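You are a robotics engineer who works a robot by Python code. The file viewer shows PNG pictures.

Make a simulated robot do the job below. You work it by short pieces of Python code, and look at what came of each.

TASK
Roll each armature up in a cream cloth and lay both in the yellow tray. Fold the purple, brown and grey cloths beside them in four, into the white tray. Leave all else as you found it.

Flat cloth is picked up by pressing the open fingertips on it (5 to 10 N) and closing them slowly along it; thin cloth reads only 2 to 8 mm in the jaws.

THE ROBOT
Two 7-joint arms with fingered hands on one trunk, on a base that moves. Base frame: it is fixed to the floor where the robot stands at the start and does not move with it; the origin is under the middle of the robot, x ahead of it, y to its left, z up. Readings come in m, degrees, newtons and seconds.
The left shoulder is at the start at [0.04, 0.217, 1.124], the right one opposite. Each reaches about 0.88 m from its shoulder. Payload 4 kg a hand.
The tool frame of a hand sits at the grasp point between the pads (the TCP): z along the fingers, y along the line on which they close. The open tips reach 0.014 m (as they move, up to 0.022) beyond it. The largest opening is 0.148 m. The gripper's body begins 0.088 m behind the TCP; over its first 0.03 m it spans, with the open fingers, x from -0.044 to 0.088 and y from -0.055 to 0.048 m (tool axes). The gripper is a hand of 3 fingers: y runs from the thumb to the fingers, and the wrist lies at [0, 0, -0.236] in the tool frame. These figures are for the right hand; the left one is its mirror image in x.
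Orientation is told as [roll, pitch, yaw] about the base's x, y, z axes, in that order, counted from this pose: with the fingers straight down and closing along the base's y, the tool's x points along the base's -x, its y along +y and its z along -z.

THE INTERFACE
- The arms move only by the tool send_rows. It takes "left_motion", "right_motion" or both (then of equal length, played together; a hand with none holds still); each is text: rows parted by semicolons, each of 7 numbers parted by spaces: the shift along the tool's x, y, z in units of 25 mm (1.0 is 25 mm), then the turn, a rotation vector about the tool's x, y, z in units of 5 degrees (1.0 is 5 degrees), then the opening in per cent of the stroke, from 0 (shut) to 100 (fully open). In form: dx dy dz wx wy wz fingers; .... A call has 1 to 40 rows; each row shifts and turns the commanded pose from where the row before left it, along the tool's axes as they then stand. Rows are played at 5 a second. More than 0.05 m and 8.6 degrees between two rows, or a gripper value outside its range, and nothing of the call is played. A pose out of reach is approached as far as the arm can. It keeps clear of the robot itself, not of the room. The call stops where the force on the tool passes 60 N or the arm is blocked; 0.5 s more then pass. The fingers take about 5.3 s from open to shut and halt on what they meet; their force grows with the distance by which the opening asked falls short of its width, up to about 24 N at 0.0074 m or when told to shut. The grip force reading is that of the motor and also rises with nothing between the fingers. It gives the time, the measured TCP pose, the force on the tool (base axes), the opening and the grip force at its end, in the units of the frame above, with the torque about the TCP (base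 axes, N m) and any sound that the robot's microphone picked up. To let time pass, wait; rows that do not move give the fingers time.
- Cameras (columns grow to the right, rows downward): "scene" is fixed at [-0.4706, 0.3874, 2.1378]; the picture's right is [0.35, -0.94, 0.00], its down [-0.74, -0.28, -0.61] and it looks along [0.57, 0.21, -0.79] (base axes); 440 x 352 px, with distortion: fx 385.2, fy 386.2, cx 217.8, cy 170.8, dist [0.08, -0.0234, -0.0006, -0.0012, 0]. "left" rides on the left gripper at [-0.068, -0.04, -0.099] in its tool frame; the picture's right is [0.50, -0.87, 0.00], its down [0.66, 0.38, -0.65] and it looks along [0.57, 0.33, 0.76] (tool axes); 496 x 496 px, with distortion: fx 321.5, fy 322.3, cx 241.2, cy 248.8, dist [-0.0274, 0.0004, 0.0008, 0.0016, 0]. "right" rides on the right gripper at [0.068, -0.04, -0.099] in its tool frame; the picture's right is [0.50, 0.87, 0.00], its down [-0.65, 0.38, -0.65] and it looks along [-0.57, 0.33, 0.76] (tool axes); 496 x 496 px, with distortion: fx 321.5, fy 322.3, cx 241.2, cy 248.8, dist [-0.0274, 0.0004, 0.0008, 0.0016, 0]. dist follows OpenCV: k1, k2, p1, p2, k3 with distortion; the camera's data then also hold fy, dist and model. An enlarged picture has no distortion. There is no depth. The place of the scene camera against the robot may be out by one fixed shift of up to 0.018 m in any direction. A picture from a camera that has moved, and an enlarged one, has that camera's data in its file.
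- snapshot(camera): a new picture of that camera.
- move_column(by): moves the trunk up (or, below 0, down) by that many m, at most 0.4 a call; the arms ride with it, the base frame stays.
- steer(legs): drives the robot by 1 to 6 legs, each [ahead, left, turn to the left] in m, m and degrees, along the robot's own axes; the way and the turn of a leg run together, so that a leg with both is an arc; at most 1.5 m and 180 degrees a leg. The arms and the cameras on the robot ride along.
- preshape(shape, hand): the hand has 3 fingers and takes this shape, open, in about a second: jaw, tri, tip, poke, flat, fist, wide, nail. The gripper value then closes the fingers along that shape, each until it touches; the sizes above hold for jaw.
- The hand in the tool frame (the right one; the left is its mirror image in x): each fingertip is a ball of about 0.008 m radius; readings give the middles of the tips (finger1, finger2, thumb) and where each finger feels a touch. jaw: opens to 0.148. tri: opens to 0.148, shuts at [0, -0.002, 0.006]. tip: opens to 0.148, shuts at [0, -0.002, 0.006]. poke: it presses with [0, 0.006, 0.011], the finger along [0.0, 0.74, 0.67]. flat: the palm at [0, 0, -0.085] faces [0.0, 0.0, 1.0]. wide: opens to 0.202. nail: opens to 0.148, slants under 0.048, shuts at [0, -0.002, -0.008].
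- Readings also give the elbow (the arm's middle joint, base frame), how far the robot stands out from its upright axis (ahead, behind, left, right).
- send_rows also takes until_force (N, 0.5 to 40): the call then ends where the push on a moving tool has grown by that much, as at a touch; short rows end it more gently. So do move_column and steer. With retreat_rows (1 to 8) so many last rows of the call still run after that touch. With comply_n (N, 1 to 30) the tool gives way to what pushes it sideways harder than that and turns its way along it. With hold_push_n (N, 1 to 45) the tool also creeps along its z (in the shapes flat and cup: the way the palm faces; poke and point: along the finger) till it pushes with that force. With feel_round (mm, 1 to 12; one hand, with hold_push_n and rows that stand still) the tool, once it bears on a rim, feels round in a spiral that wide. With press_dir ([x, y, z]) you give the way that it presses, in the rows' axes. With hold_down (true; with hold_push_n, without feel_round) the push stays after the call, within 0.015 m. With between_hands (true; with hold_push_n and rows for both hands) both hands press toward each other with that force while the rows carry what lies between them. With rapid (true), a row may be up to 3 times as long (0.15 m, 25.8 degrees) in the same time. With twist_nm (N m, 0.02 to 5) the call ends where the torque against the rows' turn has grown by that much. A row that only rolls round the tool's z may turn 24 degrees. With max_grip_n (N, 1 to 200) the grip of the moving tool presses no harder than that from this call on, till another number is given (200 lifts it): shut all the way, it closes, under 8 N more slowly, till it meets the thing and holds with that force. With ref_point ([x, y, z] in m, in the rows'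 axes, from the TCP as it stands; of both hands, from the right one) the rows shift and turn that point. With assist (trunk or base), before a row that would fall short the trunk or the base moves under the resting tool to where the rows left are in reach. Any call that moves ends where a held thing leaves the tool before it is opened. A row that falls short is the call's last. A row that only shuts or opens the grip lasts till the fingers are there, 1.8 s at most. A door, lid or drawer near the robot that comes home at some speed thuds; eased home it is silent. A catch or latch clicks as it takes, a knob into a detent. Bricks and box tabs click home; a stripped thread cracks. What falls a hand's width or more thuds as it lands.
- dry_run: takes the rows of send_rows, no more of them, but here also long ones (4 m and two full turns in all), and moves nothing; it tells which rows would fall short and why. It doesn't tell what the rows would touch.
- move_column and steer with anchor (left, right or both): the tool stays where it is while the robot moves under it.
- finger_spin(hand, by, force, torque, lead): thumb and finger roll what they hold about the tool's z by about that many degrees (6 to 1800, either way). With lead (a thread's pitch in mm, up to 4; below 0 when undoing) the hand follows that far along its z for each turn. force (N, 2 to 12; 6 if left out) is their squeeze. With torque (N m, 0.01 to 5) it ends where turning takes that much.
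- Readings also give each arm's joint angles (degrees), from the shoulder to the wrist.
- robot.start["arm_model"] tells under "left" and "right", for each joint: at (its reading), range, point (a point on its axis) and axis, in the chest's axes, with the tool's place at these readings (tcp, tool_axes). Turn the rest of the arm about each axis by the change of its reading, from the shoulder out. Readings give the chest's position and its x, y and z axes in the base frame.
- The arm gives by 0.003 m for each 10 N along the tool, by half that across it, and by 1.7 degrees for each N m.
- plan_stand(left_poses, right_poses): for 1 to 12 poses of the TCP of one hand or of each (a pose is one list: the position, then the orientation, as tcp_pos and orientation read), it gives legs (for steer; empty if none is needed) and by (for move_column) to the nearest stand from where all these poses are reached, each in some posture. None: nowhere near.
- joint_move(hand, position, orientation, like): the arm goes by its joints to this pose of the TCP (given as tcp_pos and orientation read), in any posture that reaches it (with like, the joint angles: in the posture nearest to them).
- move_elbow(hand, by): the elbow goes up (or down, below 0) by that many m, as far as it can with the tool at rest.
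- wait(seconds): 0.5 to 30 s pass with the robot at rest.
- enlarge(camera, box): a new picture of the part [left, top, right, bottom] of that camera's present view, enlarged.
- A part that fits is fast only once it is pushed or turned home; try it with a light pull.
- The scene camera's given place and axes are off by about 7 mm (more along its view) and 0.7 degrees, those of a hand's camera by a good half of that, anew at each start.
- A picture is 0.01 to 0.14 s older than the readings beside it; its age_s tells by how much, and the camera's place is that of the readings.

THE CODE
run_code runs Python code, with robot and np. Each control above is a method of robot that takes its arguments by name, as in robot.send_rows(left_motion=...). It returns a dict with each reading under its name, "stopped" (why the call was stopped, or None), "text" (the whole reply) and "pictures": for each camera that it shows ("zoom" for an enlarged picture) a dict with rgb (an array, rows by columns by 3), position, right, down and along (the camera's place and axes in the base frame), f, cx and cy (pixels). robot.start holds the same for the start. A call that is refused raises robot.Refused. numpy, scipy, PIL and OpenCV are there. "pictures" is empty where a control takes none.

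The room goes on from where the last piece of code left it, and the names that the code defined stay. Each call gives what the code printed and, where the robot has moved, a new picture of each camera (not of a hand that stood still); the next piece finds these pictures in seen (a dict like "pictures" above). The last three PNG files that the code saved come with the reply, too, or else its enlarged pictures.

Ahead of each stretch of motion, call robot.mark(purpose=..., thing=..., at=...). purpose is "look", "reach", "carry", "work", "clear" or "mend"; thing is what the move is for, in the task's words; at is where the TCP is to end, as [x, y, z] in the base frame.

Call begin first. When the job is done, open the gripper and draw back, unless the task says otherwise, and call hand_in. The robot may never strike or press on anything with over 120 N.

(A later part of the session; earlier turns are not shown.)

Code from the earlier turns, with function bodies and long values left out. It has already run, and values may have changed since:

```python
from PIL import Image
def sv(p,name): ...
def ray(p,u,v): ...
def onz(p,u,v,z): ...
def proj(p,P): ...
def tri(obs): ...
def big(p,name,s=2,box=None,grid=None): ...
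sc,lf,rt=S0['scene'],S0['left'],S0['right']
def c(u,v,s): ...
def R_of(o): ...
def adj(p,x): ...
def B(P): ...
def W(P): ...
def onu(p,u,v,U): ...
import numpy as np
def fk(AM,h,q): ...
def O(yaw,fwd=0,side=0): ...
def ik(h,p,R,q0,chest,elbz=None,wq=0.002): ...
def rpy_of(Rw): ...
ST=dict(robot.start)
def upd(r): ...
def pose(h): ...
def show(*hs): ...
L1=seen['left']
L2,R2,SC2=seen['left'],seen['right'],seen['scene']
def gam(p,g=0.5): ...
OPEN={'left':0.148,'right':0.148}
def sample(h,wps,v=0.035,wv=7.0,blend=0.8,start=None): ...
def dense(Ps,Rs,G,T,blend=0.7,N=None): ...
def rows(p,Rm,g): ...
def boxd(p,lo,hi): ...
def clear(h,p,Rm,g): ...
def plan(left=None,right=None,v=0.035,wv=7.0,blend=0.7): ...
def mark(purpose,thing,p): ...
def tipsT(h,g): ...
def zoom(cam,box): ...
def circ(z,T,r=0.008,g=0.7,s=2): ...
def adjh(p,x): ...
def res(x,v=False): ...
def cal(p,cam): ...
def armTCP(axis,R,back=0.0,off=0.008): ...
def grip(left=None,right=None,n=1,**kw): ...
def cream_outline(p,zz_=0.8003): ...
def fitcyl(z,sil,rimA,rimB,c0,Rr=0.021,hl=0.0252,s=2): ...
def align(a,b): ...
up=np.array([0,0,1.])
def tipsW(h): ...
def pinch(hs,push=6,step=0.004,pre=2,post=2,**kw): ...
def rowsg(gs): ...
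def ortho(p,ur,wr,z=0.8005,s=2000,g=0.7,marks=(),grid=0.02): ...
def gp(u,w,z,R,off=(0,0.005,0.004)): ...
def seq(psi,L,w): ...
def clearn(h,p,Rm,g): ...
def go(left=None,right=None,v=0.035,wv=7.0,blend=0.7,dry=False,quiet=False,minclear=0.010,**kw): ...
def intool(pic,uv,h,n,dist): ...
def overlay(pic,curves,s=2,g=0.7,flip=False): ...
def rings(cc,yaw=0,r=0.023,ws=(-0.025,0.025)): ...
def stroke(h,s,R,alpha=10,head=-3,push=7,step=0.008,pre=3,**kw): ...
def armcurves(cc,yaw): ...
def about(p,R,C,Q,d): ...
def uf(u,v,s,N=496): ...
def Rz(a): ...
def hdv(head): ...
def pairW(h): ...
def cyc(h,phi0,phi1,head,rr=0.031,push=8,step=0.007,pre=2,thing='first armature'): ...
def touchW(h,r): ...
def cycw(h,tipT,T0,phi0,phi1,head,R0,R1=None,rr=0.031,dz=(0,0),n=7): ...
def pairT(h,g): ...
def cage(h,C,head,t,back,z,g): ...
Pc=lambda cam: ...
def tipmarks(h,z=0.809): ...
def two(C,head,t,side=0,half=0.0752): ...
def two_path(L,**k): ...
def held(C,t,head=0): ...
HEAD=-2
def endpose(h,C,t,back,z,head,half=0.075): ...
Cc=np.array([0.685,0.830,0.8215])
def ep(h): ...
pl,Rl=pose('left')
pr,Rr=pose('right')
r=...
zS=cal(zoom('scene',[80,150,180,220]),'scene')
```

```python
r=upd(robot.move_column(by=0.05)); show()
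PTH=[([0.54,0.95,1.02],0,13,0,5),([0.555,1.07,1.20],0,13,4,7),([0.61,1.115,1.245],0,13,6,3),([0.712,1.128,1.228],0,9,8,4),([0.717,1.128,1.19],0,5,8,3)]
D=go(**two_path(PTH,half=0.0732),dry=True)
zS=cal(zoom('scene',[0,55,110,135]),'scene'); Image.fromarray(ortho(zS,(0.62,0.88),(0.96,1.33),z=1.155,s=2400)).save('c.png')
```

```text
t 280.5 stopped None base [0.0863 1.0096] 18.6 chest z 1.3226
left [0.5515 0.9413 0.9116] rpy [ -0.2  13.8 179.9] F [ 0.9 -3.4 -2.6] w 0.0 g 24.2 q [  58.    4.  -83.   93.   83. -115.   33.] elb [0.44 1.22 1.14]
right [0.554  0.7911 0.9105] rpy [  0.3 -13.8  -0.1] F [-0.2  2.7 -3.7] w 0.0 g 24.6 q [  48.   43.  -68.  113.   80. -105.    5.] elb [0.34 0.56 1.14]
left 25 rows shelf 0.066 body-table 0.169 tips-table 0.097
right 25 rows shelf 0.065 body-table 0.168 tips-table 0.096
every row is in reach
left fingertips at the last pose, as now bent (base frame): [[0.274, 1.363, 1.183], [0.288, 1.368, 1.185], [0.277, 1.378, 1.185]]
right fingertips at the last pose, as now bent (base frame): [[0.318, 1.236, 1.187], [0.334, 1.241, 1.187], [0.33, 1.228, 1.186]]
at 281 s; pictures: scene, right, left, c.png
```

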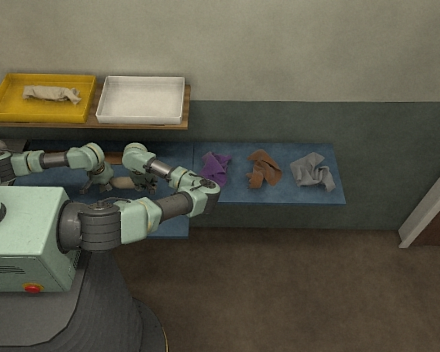

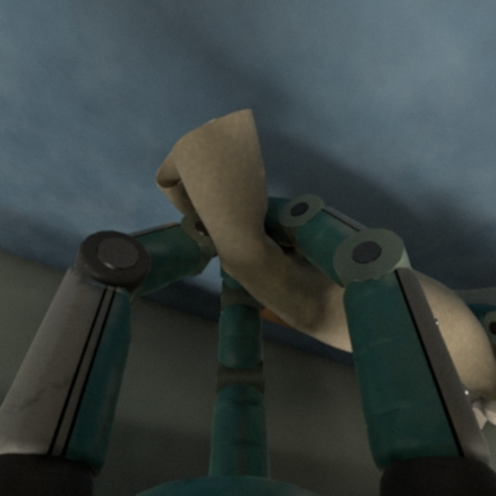

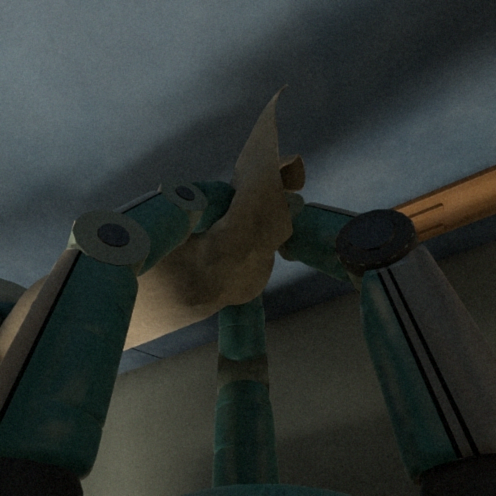

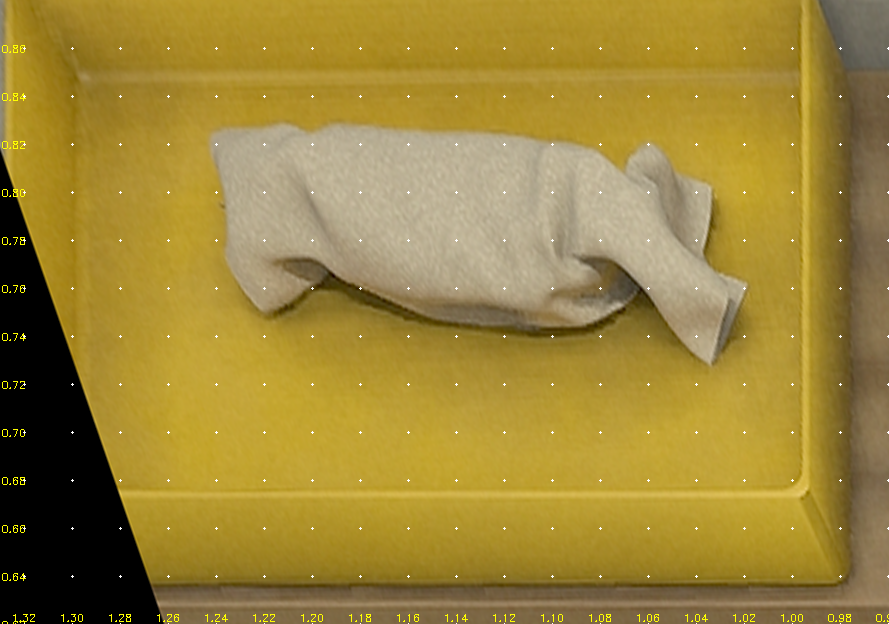

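```python
PTH=[([0.54,0.95,1.02],0,13,0,5),([0.555,1.07,1.20],0,13,4,7),([0.61,1.12,1.245],0,13,6,3),([0.71,1.133,1.228],0,9,8,4),([0.713,1.133,1.185],0,5,8,3)]
mark('carry','second armature',[0.713,1.06,1.158])
r=go(**two_path(PTH,half=0.0732)); show()
zS=cal(zoom('scene',[0,55,110,135]),'scene'); Image.fromarray(overlay(zS,[],2,g=0.8)).save('c.png')
```

```text
left 25 rows shelf 0.061 body-table 0.169 tips-table 0.097
right 25 rows shelf 0.060 body-table 0.168 tips-table 0.096
t 287.3 stopped None base [0.0863 1.0096] 18.6 chest z 1.3221
left [0.7128 1.2074 1.1874] rpy [   2.7    5.1 -179.6] F [ 0.6  0.9 -2. ] w 0.0 g 24.4 q [  89.   28.  -66.   70.  129. -135.    1.] elb [0.47 1.37 1.33]
right [0.7128 1.0599 1.1874] rpy [ 7.8 -5.3 -0.5] F [ 0.1 -1.4 -3.7] w 0.0 g 23.8 q [  91.   -5.  -64.   47.  116. -124.    2.] elb [0.49 0.85 1.34]
at 287 s; pictures: scene, right, left, c.png
```

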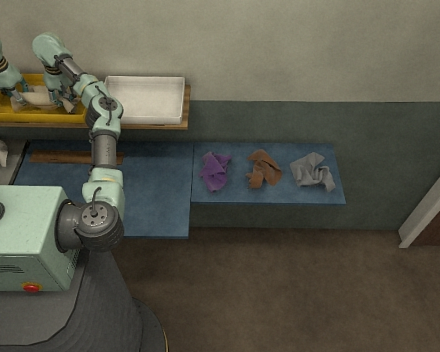

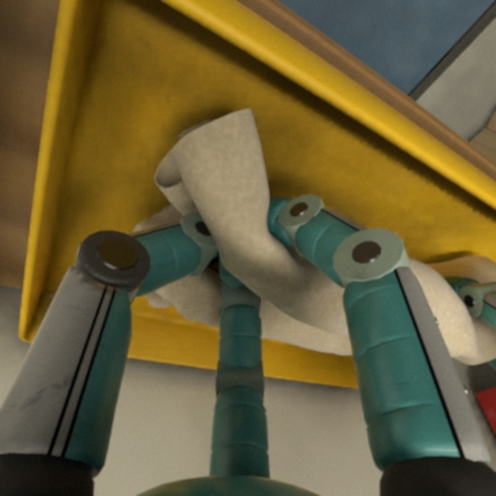

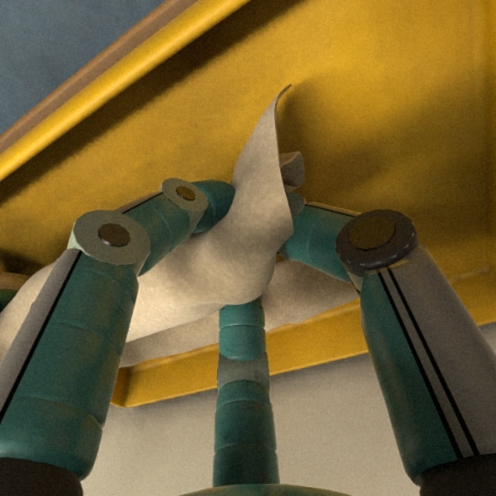

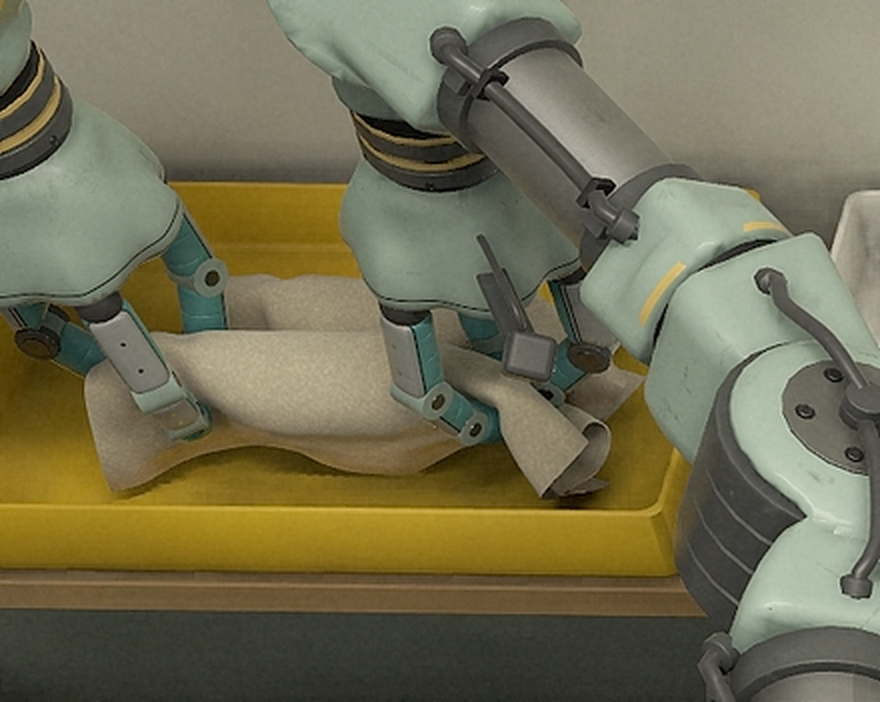

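```python
r=go(**two_path([([0.710,1.133,1.168],0,4,7,3),([0.709,1.133,1.153],0,4,7,5)],half=0.0732),blend=0,until_force=3); show()
for h in ('left','right'): print(tipsW(h),touchW(h,r))
```

```text
left 8 rows shelf 0.030 body-table 0.413 tips-table 0.339
right 8 rows shelf 0.029 body-table 0.412 tips-table 0.339
STOPPED stopped in row 8 (left hand): the force on the tool changed by as much as was asked; the commanded pose now lies on the row's line, as far along as the tool got
t 291.9 stopped stopped in row 8 (left hand): the force on the tool changed by as much as was asked; the commanded pose now lies on the row's line, as far along as the tool got base [0.0863 1.0096] 18.6 chest z 1.3236
left [0.709  1.2069 1.1602] rpy [   2.3    3.8 -179.7] F [-0.3  1.  -1. ] w 0.0 g 23.9 q [  85.   27.  -64.   71.  126. -135.    1.] elb [0.47 1.36 1.31]
right [0.7098 1.0596 1.1606] rpy [ 7.  -3.9 -0.5] F [-0.3 -1.4 -3.3] w 0.0 g 23.6 q [  88.   -5.  -64.   48.  115. -123.    2.] elb [0.49 0.85 1.33]
[[0.7019 1.2004 1.1522]
 [0.7164 1.2008 1.1539]
 [0.7097 1.2134 1.1524]] [None, None, None]
[[0.7018 1.0666 1.1555]
 [0.7181 1.0652 1.1551]
 [0.7103 1.0527 1.1537]] [None, None, None]
at 292 s; pictures: scene, right, left
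```

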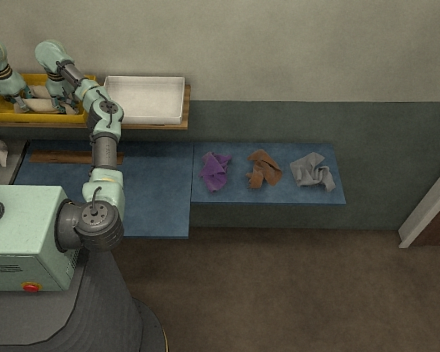

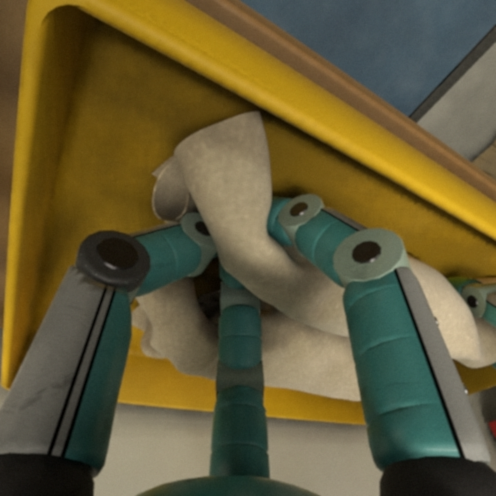

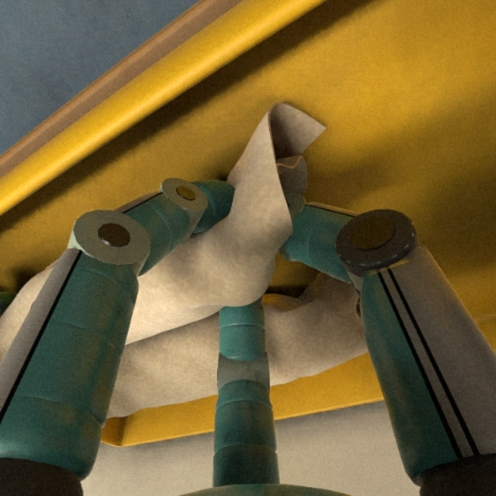

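```python
pl,Rl=pose('left'); pr,Rr=pose('right')
wl=[(pl-up*0.001,Rl,0,1),(pl+up*0.001,Rl,0.046,9),(pl+[0.0,0.010,0.028],Rl,0.05,3),(pl+[-0.01,0.012,0.085],Rz(0)@O(-180,9),0.052,3)]
wr=[(pr-up*0.003,Rr,0,1),(pr+up*0.0,Rr,0.046,9),(pr+[0.0,-0.008,0.028],Rr,0.05,3),(pr+[-0.012,-0.012,0.085],O(0,9,7),0.052,3)]
mark('clear','second armature',wr[-1][0])
r=go(left=wl,right=wr,blend=0.4); show()
zS=cal(zoom('scene',[0,55,110,135]),'scene'); Image.fromarray(overlay(zS,[],2,g=0.8)).save('c.png')
```

```text
left 18 rows shelf 0.036 body-table 0.419 tips-table 0.345
right 18 rows shelf 0.034 body-table 0.417 tips-table 0.343
t 299.3 stopped None base [0.0863 1.0096] 18.6 chest z 1.3236
left [0.6982 1.2182 1.2452] rpy [ -0.2   9.  179.9] F [ 0.6 -0.3  0.7] w 0.0517 g 0.0 q [  96.   30.  -69.   76.  134. -138.    7.] elb [0.46 1.38 1.37]
right [0.6976 1.0474 1.2453] rpy [ 7.  -8.5 -1.1] F [-0.4 -0.4 -0.1] w 0.0511 g 0.1 q [  96.   -1.  -65.   56.  124. -129.   12.] elb [0.49 0.82 1.37]
at 299 s; pictures: scene, right, left, c.png
```

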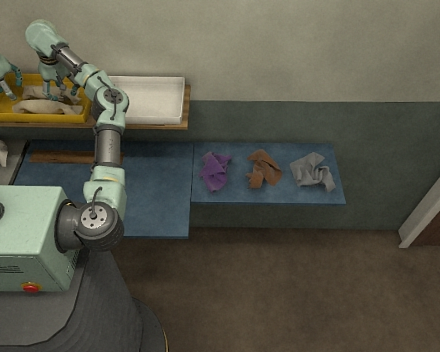

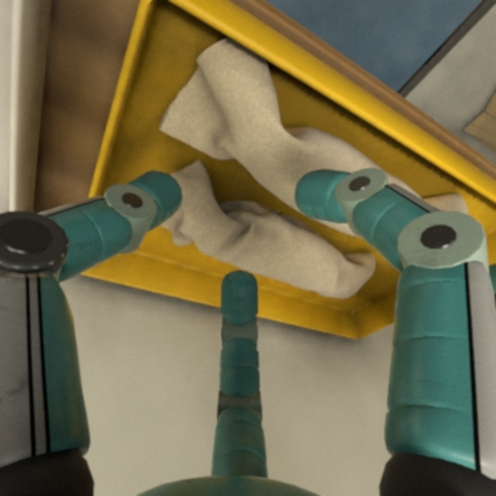

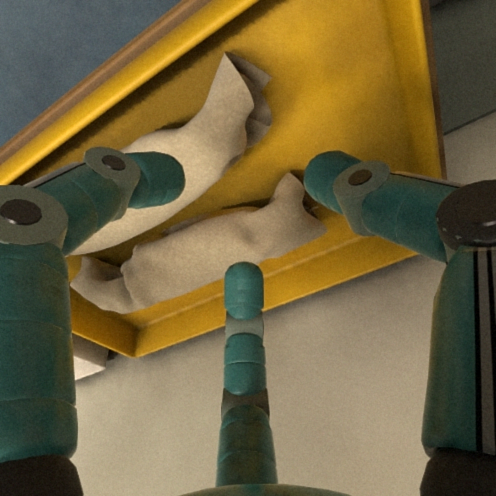

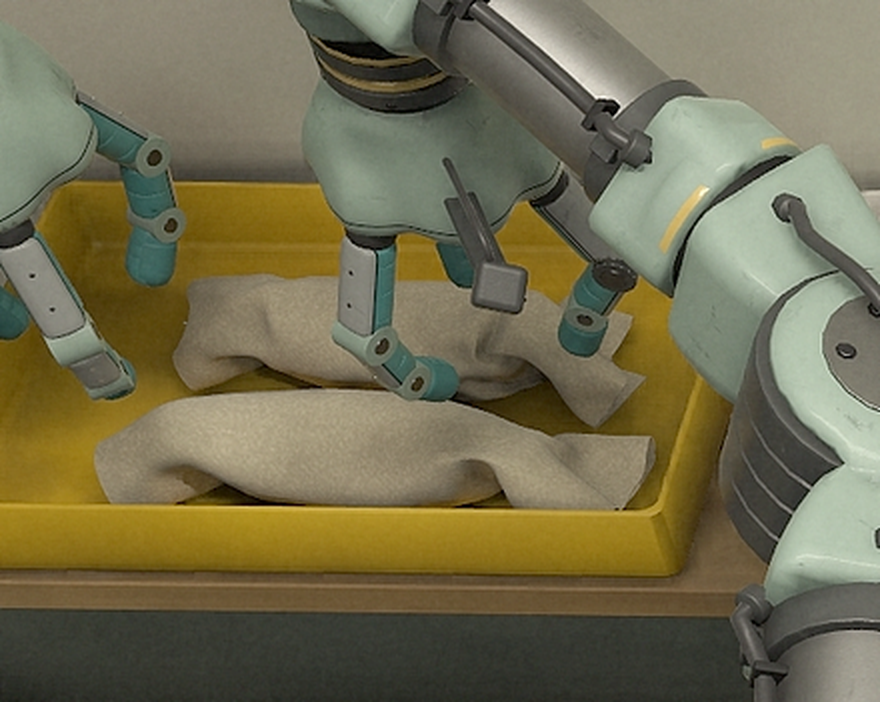

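```python
ZP=cal(zoom('scene',[180,143,252,201]),'scene'); ZB=cal(zoom('scene',[230,140,302,198]),'scene'); ZG=cal(zoom('scene',[278,143,350,201]),'scene')
for z_,n in ((ZP,'a'),(ZB,'b'),(ZG,'c')): big(gam(z_,0.7),n+'.png',2.3)
```

```text
at 299 s; pictures: a.png, b.png, c.png
```

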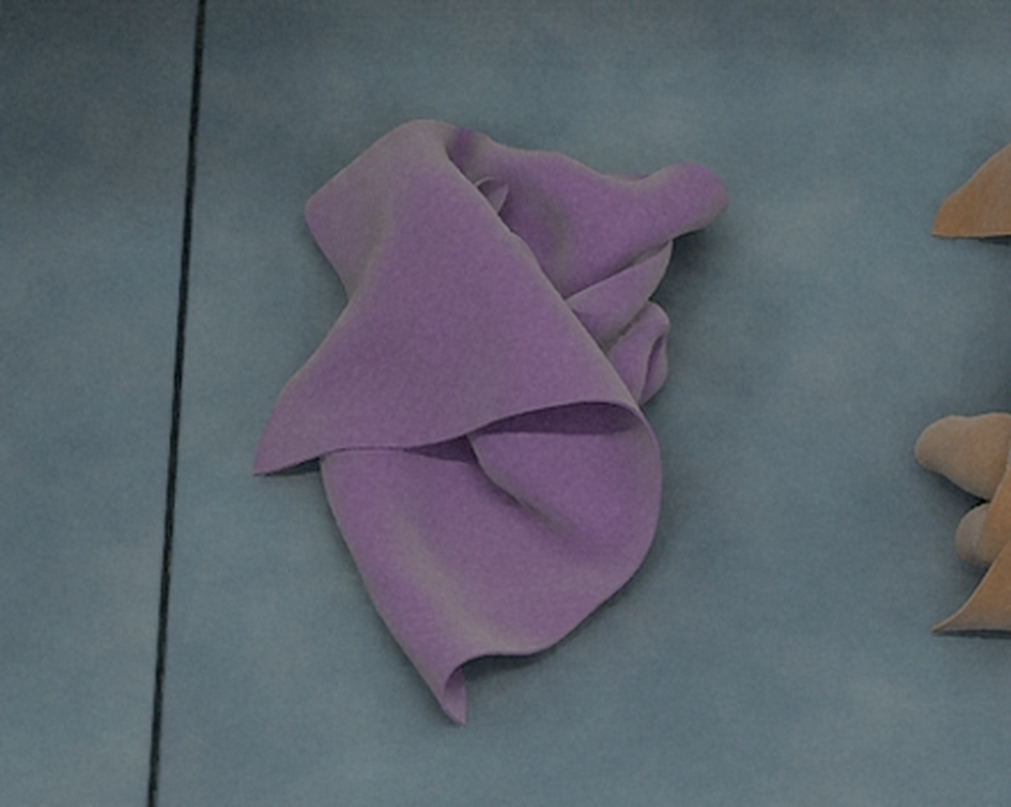

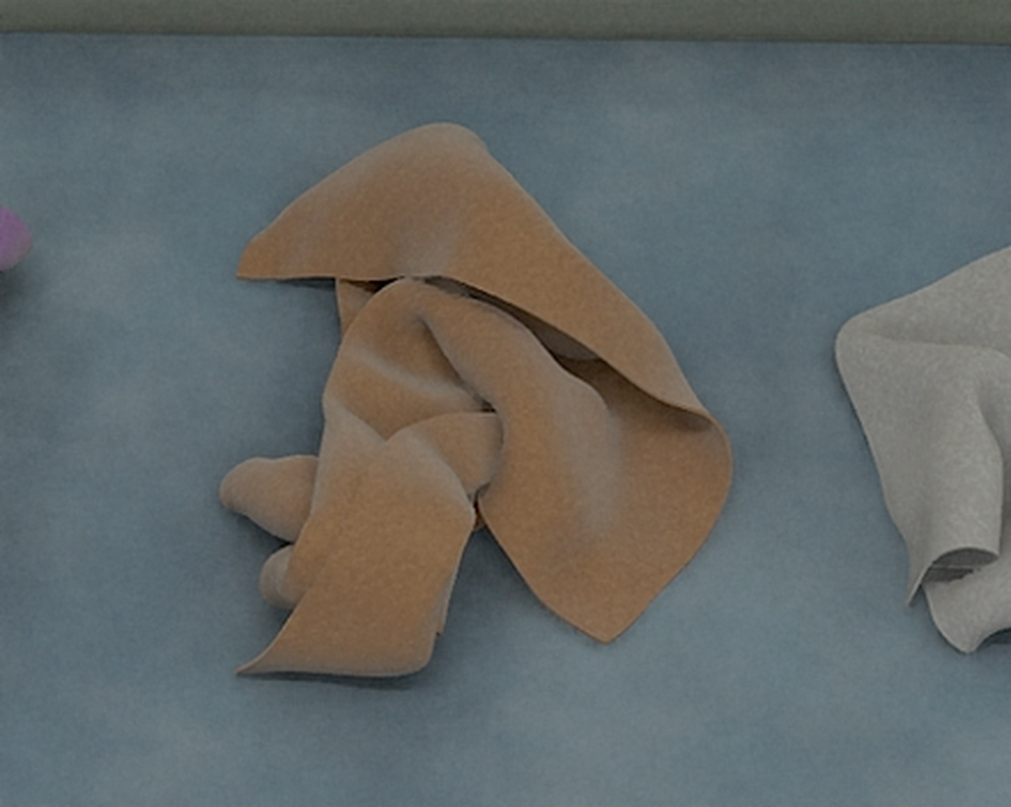

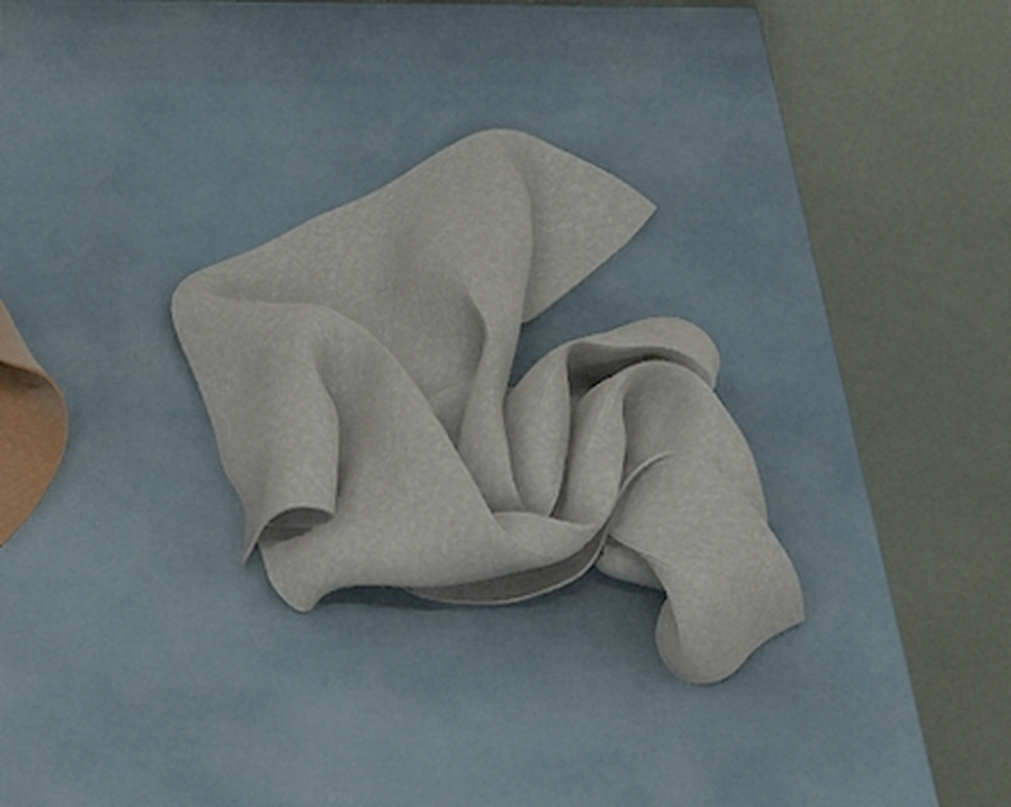

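```python
R2c=cal(R2,'right'); L1c=cal(L1,'left'); lfc=cal(lf,'left')
print('P1',[ (B(a),np.round(b,4)) for a,b in [tri([(ZP,*c(255,473,2.3)),(R2c,*c(183,475,2))])]])
print('P2',[ (B(a),np.round(b,4)) for a,b in [tri([(ZP,*c(463,722,2.3)),(L1c,137,122)]),tri([(ZP,*c(463,722,2.3)),(lfc,*c(207,340,2))])]])
Image.fromarray(ortho(cal(zoom('scene',[180,135,350,215]),'scene'),(0.54,0.87),(0.0,0.66),z=0.808,s=1900)).save('a.png')
```

```text
P1 [(array([0.6716, 0.5965, 0.7993]), array([0.0001, 0.0001]))]
P2 [(array([0.5728, 0.5316, 0.8111]), array([0.0019, 0.0019])), (array([0.5755, 0.5298, 0.8038]), array([0.0008, 0.0008]))]
at 299 s; pictures: a.png
```

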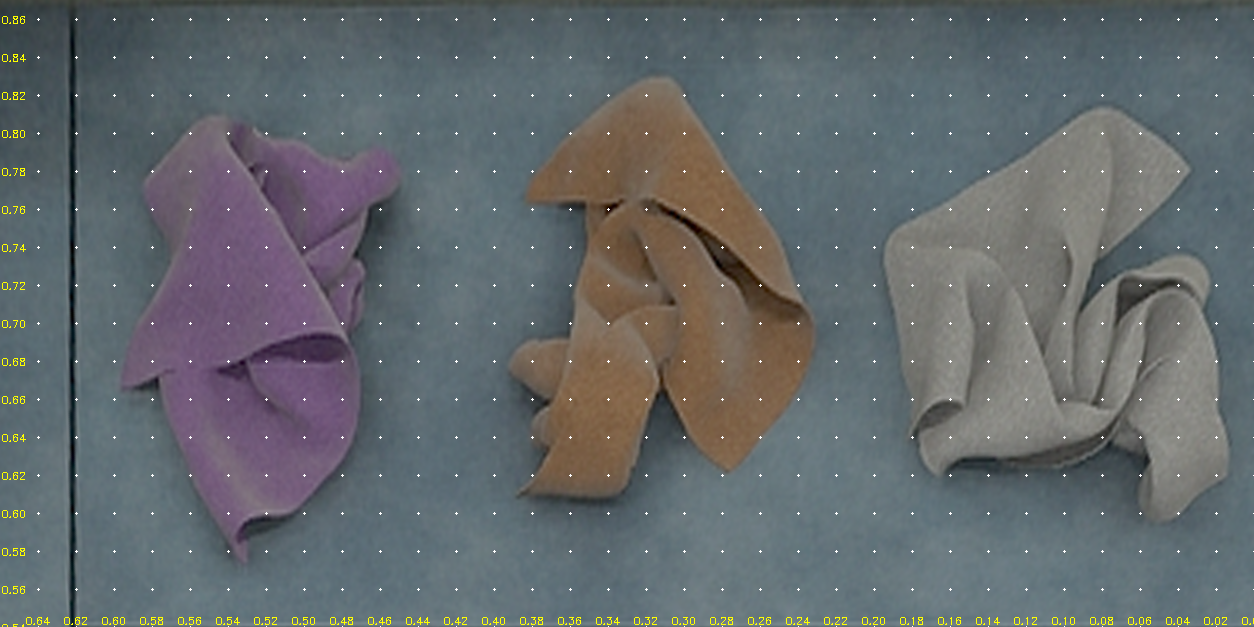

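```python
import inspect
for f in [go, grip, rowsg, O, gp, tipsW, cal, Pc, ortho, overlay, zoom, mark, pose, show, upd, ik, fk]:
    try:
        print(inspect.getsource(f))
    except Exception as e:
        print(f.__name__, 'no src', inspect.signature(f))
show('left','right')
print({k:(v if not isinstance(v,dict) else '...') for k,v in ST.items() if k not in ('pictures','text')})
```

```text
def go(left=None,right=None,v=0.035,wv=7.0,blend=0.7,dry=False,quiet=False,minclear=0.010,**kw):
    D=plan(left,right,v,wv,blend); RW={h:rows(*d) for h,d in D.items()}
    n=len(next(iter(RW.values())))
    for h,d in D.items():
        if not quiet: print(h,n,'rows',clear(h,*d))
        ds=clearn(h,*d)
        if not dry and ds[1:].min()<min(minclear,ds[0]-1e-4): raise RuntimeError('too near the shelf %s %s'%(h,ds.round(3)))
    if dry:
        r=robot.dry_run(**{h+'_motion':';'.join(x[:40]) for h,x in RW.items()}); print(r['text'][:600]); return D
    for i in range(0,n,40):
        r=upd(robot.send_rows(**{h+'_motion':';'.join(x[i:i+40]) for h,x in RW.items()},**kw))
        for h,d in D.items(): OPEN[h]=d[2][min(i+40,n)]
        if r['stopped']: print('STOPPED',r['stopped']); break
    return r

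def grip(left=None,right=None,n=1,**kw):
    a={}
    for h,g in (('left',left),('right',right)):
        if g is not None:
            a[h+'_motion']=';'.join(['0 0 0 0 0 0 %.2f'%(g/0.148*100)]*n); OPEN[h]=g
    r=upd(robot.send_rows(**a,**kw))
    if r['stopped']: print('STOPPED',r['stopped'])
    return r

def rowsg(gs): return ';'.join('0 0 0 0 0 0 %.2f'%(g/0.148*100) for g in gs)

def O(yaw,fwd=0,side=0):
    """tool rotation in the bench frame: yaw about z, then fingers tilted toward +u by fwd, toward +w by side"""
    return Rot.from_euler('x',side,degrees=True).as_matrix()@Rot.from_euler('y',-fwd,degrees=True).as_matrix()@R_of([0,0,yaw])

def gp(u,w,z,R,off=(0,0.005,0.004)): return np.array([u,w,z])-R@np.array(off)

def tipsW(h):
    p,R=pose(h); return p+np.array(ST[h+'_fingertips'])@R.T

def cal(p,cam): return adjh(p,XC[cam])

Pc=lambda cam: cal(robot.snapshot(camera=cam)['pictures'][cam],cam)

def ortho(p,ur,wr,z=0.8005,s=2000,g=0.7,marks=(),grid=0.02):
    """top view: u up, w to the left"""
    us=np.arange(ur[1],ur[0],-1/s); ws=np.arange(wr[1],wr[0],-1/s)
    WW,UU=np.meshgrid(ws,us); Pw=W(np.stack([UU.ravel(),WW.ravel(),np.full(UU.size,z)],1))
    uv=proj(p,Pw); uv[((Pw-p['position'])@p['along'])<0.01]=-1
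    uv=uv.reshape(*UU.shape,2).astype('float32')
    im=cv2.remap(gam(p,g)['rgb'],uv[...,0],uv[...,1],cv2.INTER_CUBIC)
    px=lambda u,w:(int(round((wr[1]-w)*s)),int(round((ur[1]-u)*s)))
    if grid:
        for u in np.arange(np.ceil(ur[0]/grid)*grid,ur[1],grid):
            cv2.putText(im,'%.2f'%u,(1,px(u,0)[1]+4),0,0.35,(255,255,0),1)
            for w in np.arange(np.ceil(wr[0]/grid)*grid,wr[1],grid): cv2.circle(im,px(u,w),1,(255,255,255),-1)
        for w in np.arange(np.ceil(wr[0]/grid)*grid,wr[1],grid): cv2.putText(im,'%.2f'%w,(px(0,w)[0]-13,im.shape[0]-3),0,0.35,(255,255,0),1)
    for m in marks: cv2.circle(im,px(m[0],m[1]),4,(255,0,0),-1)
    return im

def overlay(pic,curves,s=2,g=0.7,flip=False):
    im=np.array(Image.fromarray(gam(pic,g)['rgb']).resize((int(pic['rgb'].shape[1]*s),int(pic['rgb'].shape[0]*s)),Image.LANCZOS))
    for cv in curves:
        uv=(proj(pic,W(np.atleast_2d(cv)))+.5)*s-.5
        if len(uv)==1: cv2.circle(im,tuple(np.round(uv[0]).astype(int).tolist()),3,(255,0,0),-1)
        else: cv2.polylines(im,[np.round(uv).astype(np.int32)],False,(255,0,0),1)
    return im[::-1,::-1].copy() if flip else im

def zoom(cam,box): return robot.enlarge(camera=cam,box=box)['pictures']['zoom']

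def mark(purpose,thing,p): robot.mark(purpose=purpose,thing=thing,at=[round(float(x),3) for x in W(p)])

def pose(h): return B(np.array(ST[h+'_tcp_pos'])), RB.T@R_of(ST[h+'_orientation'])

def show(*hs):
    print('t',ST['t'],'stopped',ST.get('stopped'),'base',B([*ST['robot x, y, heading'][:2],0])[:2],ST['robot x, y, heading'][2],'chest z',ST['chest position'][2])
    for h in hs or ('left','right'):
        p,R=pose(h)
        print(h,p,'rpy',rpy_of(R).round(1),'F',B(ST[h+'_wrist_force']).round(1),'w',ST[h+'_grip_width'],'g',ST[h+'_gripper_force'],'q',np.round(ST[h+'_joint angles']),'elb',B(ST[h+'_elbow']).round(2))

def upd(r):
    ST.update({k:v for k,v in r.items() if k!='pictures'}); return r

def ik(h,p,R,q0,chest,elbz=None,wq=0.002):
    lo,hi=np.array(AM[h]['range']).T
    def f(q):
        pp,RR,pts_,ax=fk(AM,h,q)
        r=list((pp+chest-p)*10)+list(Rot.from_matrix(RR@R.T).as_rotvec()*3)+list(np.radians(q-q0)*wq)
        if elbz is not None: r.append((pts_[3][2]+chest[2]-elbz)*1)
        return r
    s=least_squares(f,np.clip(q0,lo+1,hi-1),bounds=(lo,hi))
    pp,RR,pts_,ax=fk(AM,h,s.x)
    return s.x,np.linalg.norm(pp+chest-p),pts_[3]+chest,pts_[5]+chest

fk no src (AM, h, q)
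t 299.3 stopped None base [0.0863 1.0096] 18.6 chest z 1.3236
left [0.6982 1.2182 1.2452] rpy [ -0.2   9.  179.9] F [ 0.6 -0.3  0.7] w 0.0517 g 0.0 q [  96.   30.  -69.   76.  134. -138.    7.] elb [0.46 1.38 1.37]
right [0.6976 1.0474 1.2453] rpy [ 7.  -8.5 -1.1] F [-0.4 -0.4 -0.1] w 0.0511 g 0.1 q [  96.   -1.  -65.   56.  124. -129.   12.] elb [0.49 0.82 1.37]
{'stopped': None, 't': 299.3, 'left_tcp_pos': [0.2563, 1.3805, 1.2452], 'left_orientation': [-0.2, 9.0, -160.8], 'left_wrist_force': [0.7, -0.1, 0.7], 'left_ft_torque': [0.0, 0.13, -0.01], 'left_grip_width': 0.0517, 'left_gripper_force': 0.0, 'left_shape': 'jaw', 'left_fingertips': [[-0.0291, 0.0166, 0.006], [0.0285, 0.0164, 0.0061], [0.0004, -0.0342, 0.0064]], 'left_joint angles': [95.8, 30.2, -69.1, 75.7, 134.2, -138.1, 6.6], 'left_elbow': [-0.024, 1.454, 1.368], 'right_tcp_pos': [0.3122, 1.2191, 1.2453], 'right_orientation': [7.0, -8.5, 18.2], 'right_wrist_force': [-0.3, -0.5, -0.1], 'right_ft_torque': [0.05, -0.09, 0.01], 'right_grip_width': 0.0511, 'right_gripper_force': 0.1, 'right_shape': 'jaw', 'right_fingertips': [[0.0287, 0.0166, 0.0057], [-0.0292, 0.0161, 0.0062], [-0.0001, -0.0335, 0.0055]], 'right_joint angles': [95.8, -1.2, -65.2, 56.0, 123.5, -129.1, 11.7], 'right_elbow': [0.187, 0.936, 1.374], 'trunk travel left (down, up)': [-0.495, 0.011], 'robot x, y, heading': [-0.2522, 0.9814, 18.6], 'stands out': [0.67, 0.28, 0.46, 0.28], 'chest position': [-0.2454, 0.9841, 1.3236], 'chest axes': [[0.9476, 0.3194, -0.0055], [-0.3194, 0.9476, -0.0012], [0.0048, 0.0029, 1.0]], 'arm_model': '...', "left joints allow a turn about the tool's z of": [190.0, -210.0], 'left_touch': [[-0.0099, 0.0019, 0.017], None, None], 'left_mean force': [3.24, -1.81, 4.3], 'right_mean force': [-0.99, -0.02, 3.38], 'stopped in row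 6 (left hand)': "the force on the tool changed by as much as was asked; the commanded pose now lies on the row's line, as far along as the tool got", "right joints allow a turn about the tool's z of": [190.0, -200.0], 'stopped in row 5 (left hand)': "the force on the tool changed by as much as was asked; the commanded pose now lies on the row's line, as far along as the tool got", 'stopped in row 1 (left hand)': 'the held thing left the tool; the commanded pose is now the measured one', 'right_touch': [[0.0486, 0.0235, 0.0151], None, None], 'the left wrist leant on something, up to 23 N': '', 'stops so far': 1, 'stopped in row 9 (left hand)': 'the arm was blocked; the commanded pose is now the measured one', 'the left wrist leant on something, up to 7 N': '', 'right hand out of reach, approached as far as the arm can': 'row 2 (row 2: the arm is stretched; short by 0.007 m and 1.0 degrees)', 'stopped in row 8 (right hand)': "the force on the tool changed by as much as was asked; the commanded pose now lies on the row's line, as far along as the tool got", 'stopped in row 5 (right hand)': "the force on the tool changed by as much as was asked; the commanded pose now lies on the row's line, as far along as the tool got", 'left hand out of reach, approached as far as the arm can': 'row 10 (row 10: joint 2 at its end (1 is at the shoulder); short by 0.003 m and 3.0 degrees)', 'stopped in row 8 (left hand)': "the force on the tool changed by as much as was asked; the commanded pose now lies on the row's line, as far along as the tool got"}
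at 299 s; pictures: none, as the robot has not moved
```

```python
S=robot.snapshot(camera='scene')['pictures']['scene']
Image.fromarray(S['rgb']).resize((1320,1056),Image.LANCZOS).save('s.png')
z=zoom('scene',[170,120,360,215])
print(z['rgb'].shape)
Image.fromarray(z['rgb']).resize((1520,760),Image.LANCZOS).save('z.png')
Image.fromarray(np.hstack([gam(p,0.7)['rgb'] for p in (ZP,ZB,ZG)])).save('z3.png')
```

```text
(351, 440, 3)
at 299 s; pictures: s.png, z.png, z3.png
```

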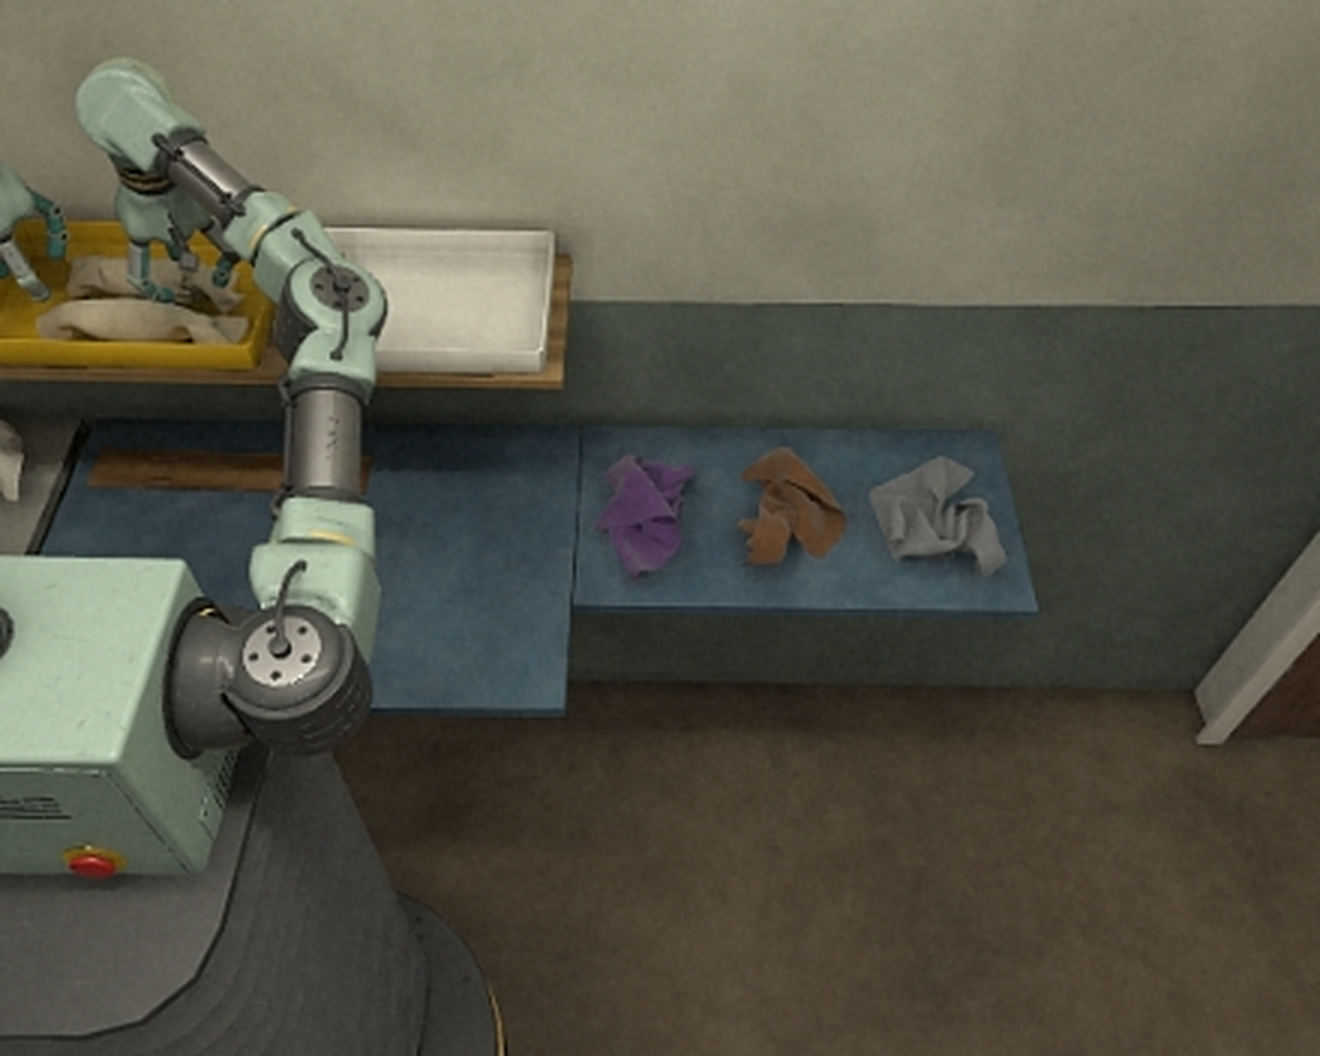

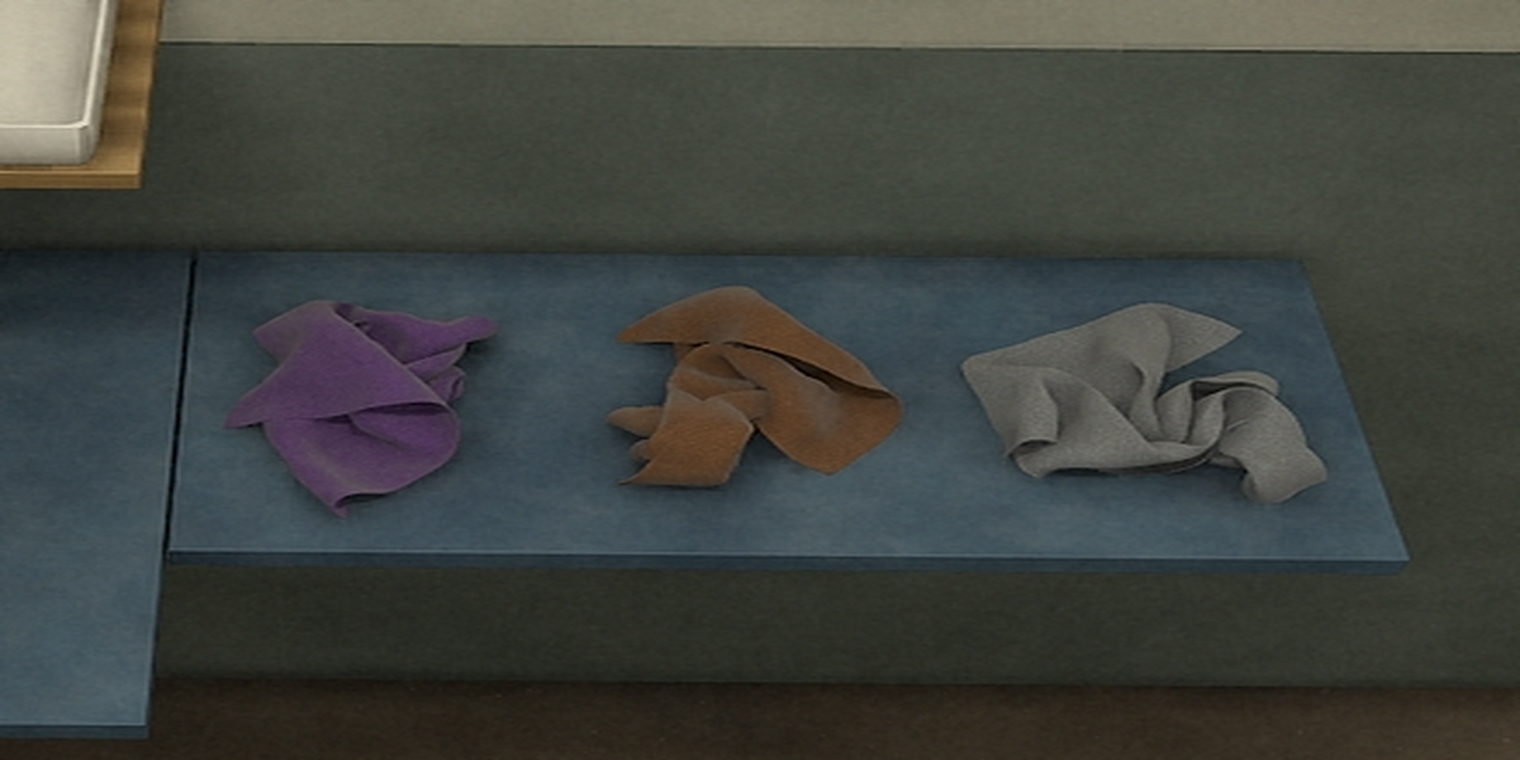

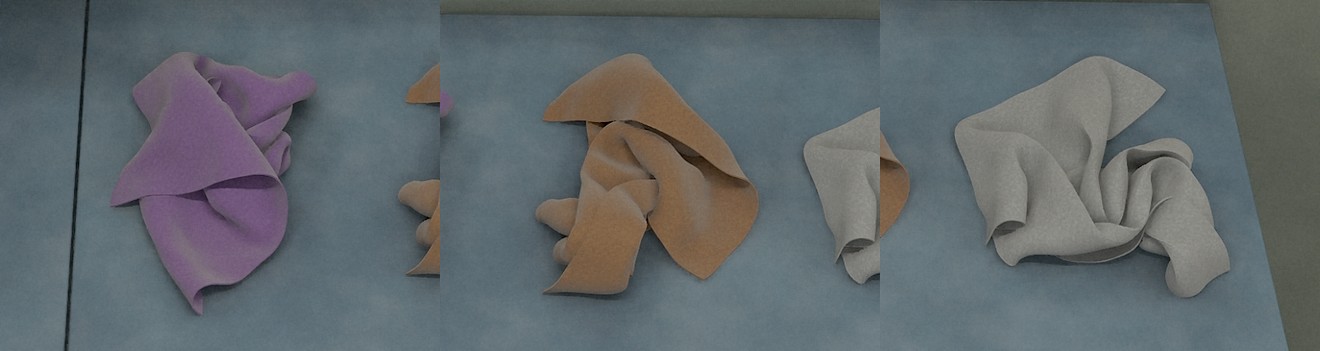

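```python
Lw=[((0.55,1.21,1.25),O(-165,12),0.06),((0.50,1.19,1.13),O(-143,15),0.066)]
Rw=[((0.55,1.01,1.25),O(-45,8),0.06),((0.50,0.96,1.11),O(-100,5),0.066)]
D=go(left=Lw,right=Rw,dry=True,v=0.04,wv=8)
```

```text
left 15 rows shelf 0.121 body-table 0.387 tips-table 0.310
right 15 rows shelf 0.103 body-table 0.370 tips-table 0.293
every row is in reach
left fingertips at the last pose, as now bent (base frame): [[0.079, 1.256, 1.119], [0.11, 1.304, 1.132], [0.053, 1.309, 1.118]]
right fingertips at the last pose, as now bent (base frame): [[0.167, 1.104, 1.105], [0.176, 1.046, 1.103], [0.122, 1.067, 1.099]]
at 299 s; pictures: scene
```

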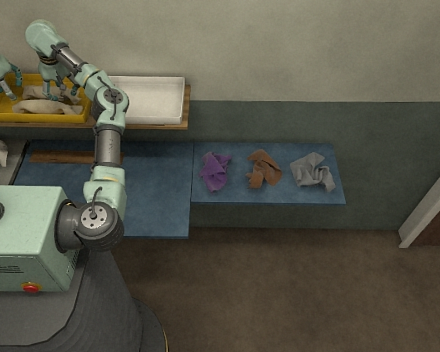

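```python
mark('clear','yellow tray',(0.50,0.96,1.11))
r=go(left=Lw,right=Rw,v=0.04,wv=8)
show()
```

```text
left 15 rows shelf 0.121 body-table 0.387 tips-table 0.310
right 15 rows shelf 0.103 body-table 0.370 tips-table 0.293
t 303.5 stopped None base [0.0863 1.0096] 18.6 chest z 1.3231
left [0.5008 1.1903 1.129 ] rpy [   9.2   12.  -142.1] F [ 0.7 -0.4  1. ] w 0.0657 g 0.1 q [  91.   46.  -83.  136.  119. -116.   74.] elb [0.4  1.47 1.33]
right [0.5006 0.9611 1.109 ] rpy [  5.2   0.9 -99.9] F [-0.4 -0.5  0. ] w 0.065 g 0.1 q [ 104.   21. -102.  118.  120.  -94.  134.] elb [0.47 0.69 1.4 ]
at 303 s; pictures: scene, right, left
```

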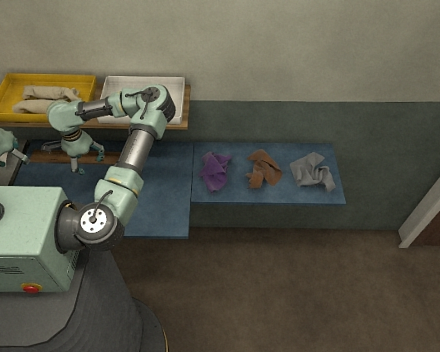

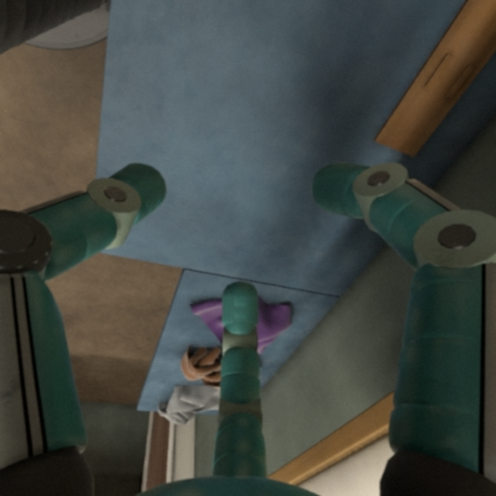

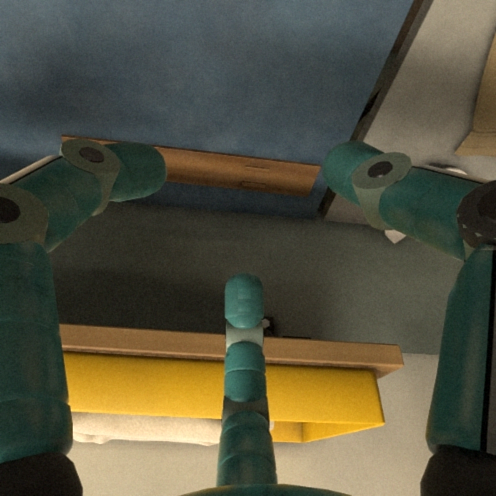

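```python
def leg(u,w,head=19.3):
    x,y,h=ST['robot x, y, heading']; t=W(np.array([u,w,0.]))[:2]-np.array([x,y])
    a=np.radians(h+(head-h)/2)
    return [round(float(t@[np.cos(a),np.sin(a)]),4),round(float(t@[-np.sin(a),np.cos(a)]),4),round(float(head-h),2)]
l=leg(0.095,0.55); print(l)
mark('reach','purple cloth',(0.51,0.50,0.95))
r=upd(robot.steer(legs=[l])); print(r['stopped'])
r=upd(robot.move_column(by=-0.17)); print(r['stopped'])
show()
A1=Pc('right'); A2=Pc('left')
Image.fromarray(np.hstack([overlay(A2,[[(0.672,0.5965,0.80)],[(0.575,0.530,0.804)]],1.6,0.7,True),overlay(A1,[[(0.672,0.5965,0.80)],[(0.575,0.530,0.804)]],1.6,0.7,True)])).save('a.png')
```

```text
[0.0115, -0.4595, 0.7]
None
None
t 309.3 stopped None base [0.0982 0.5488] 19.1 chest z 1.151
left [0.5077 0.7355 0.959 ] rpy [   9.2   12.  -141.5] F [1.6 0.1 0.9] w 0.0657 g 0.0 q [  92.   46.  -83.  135.  120. -116.   74.] elb [0.41 1.01 1.16]
right [0.5092 0.5059 0.9392] rpy [  5.2   0.9 -99.2] F [-0.1 -0.4 -0.1] w 0.065 g 0.0 q [ 104.   21. -102.  118.  121.  -94.  134.] elb [0.48 0.23 1.23]
at 309 s; pictures: scene, right, left, a.png
```

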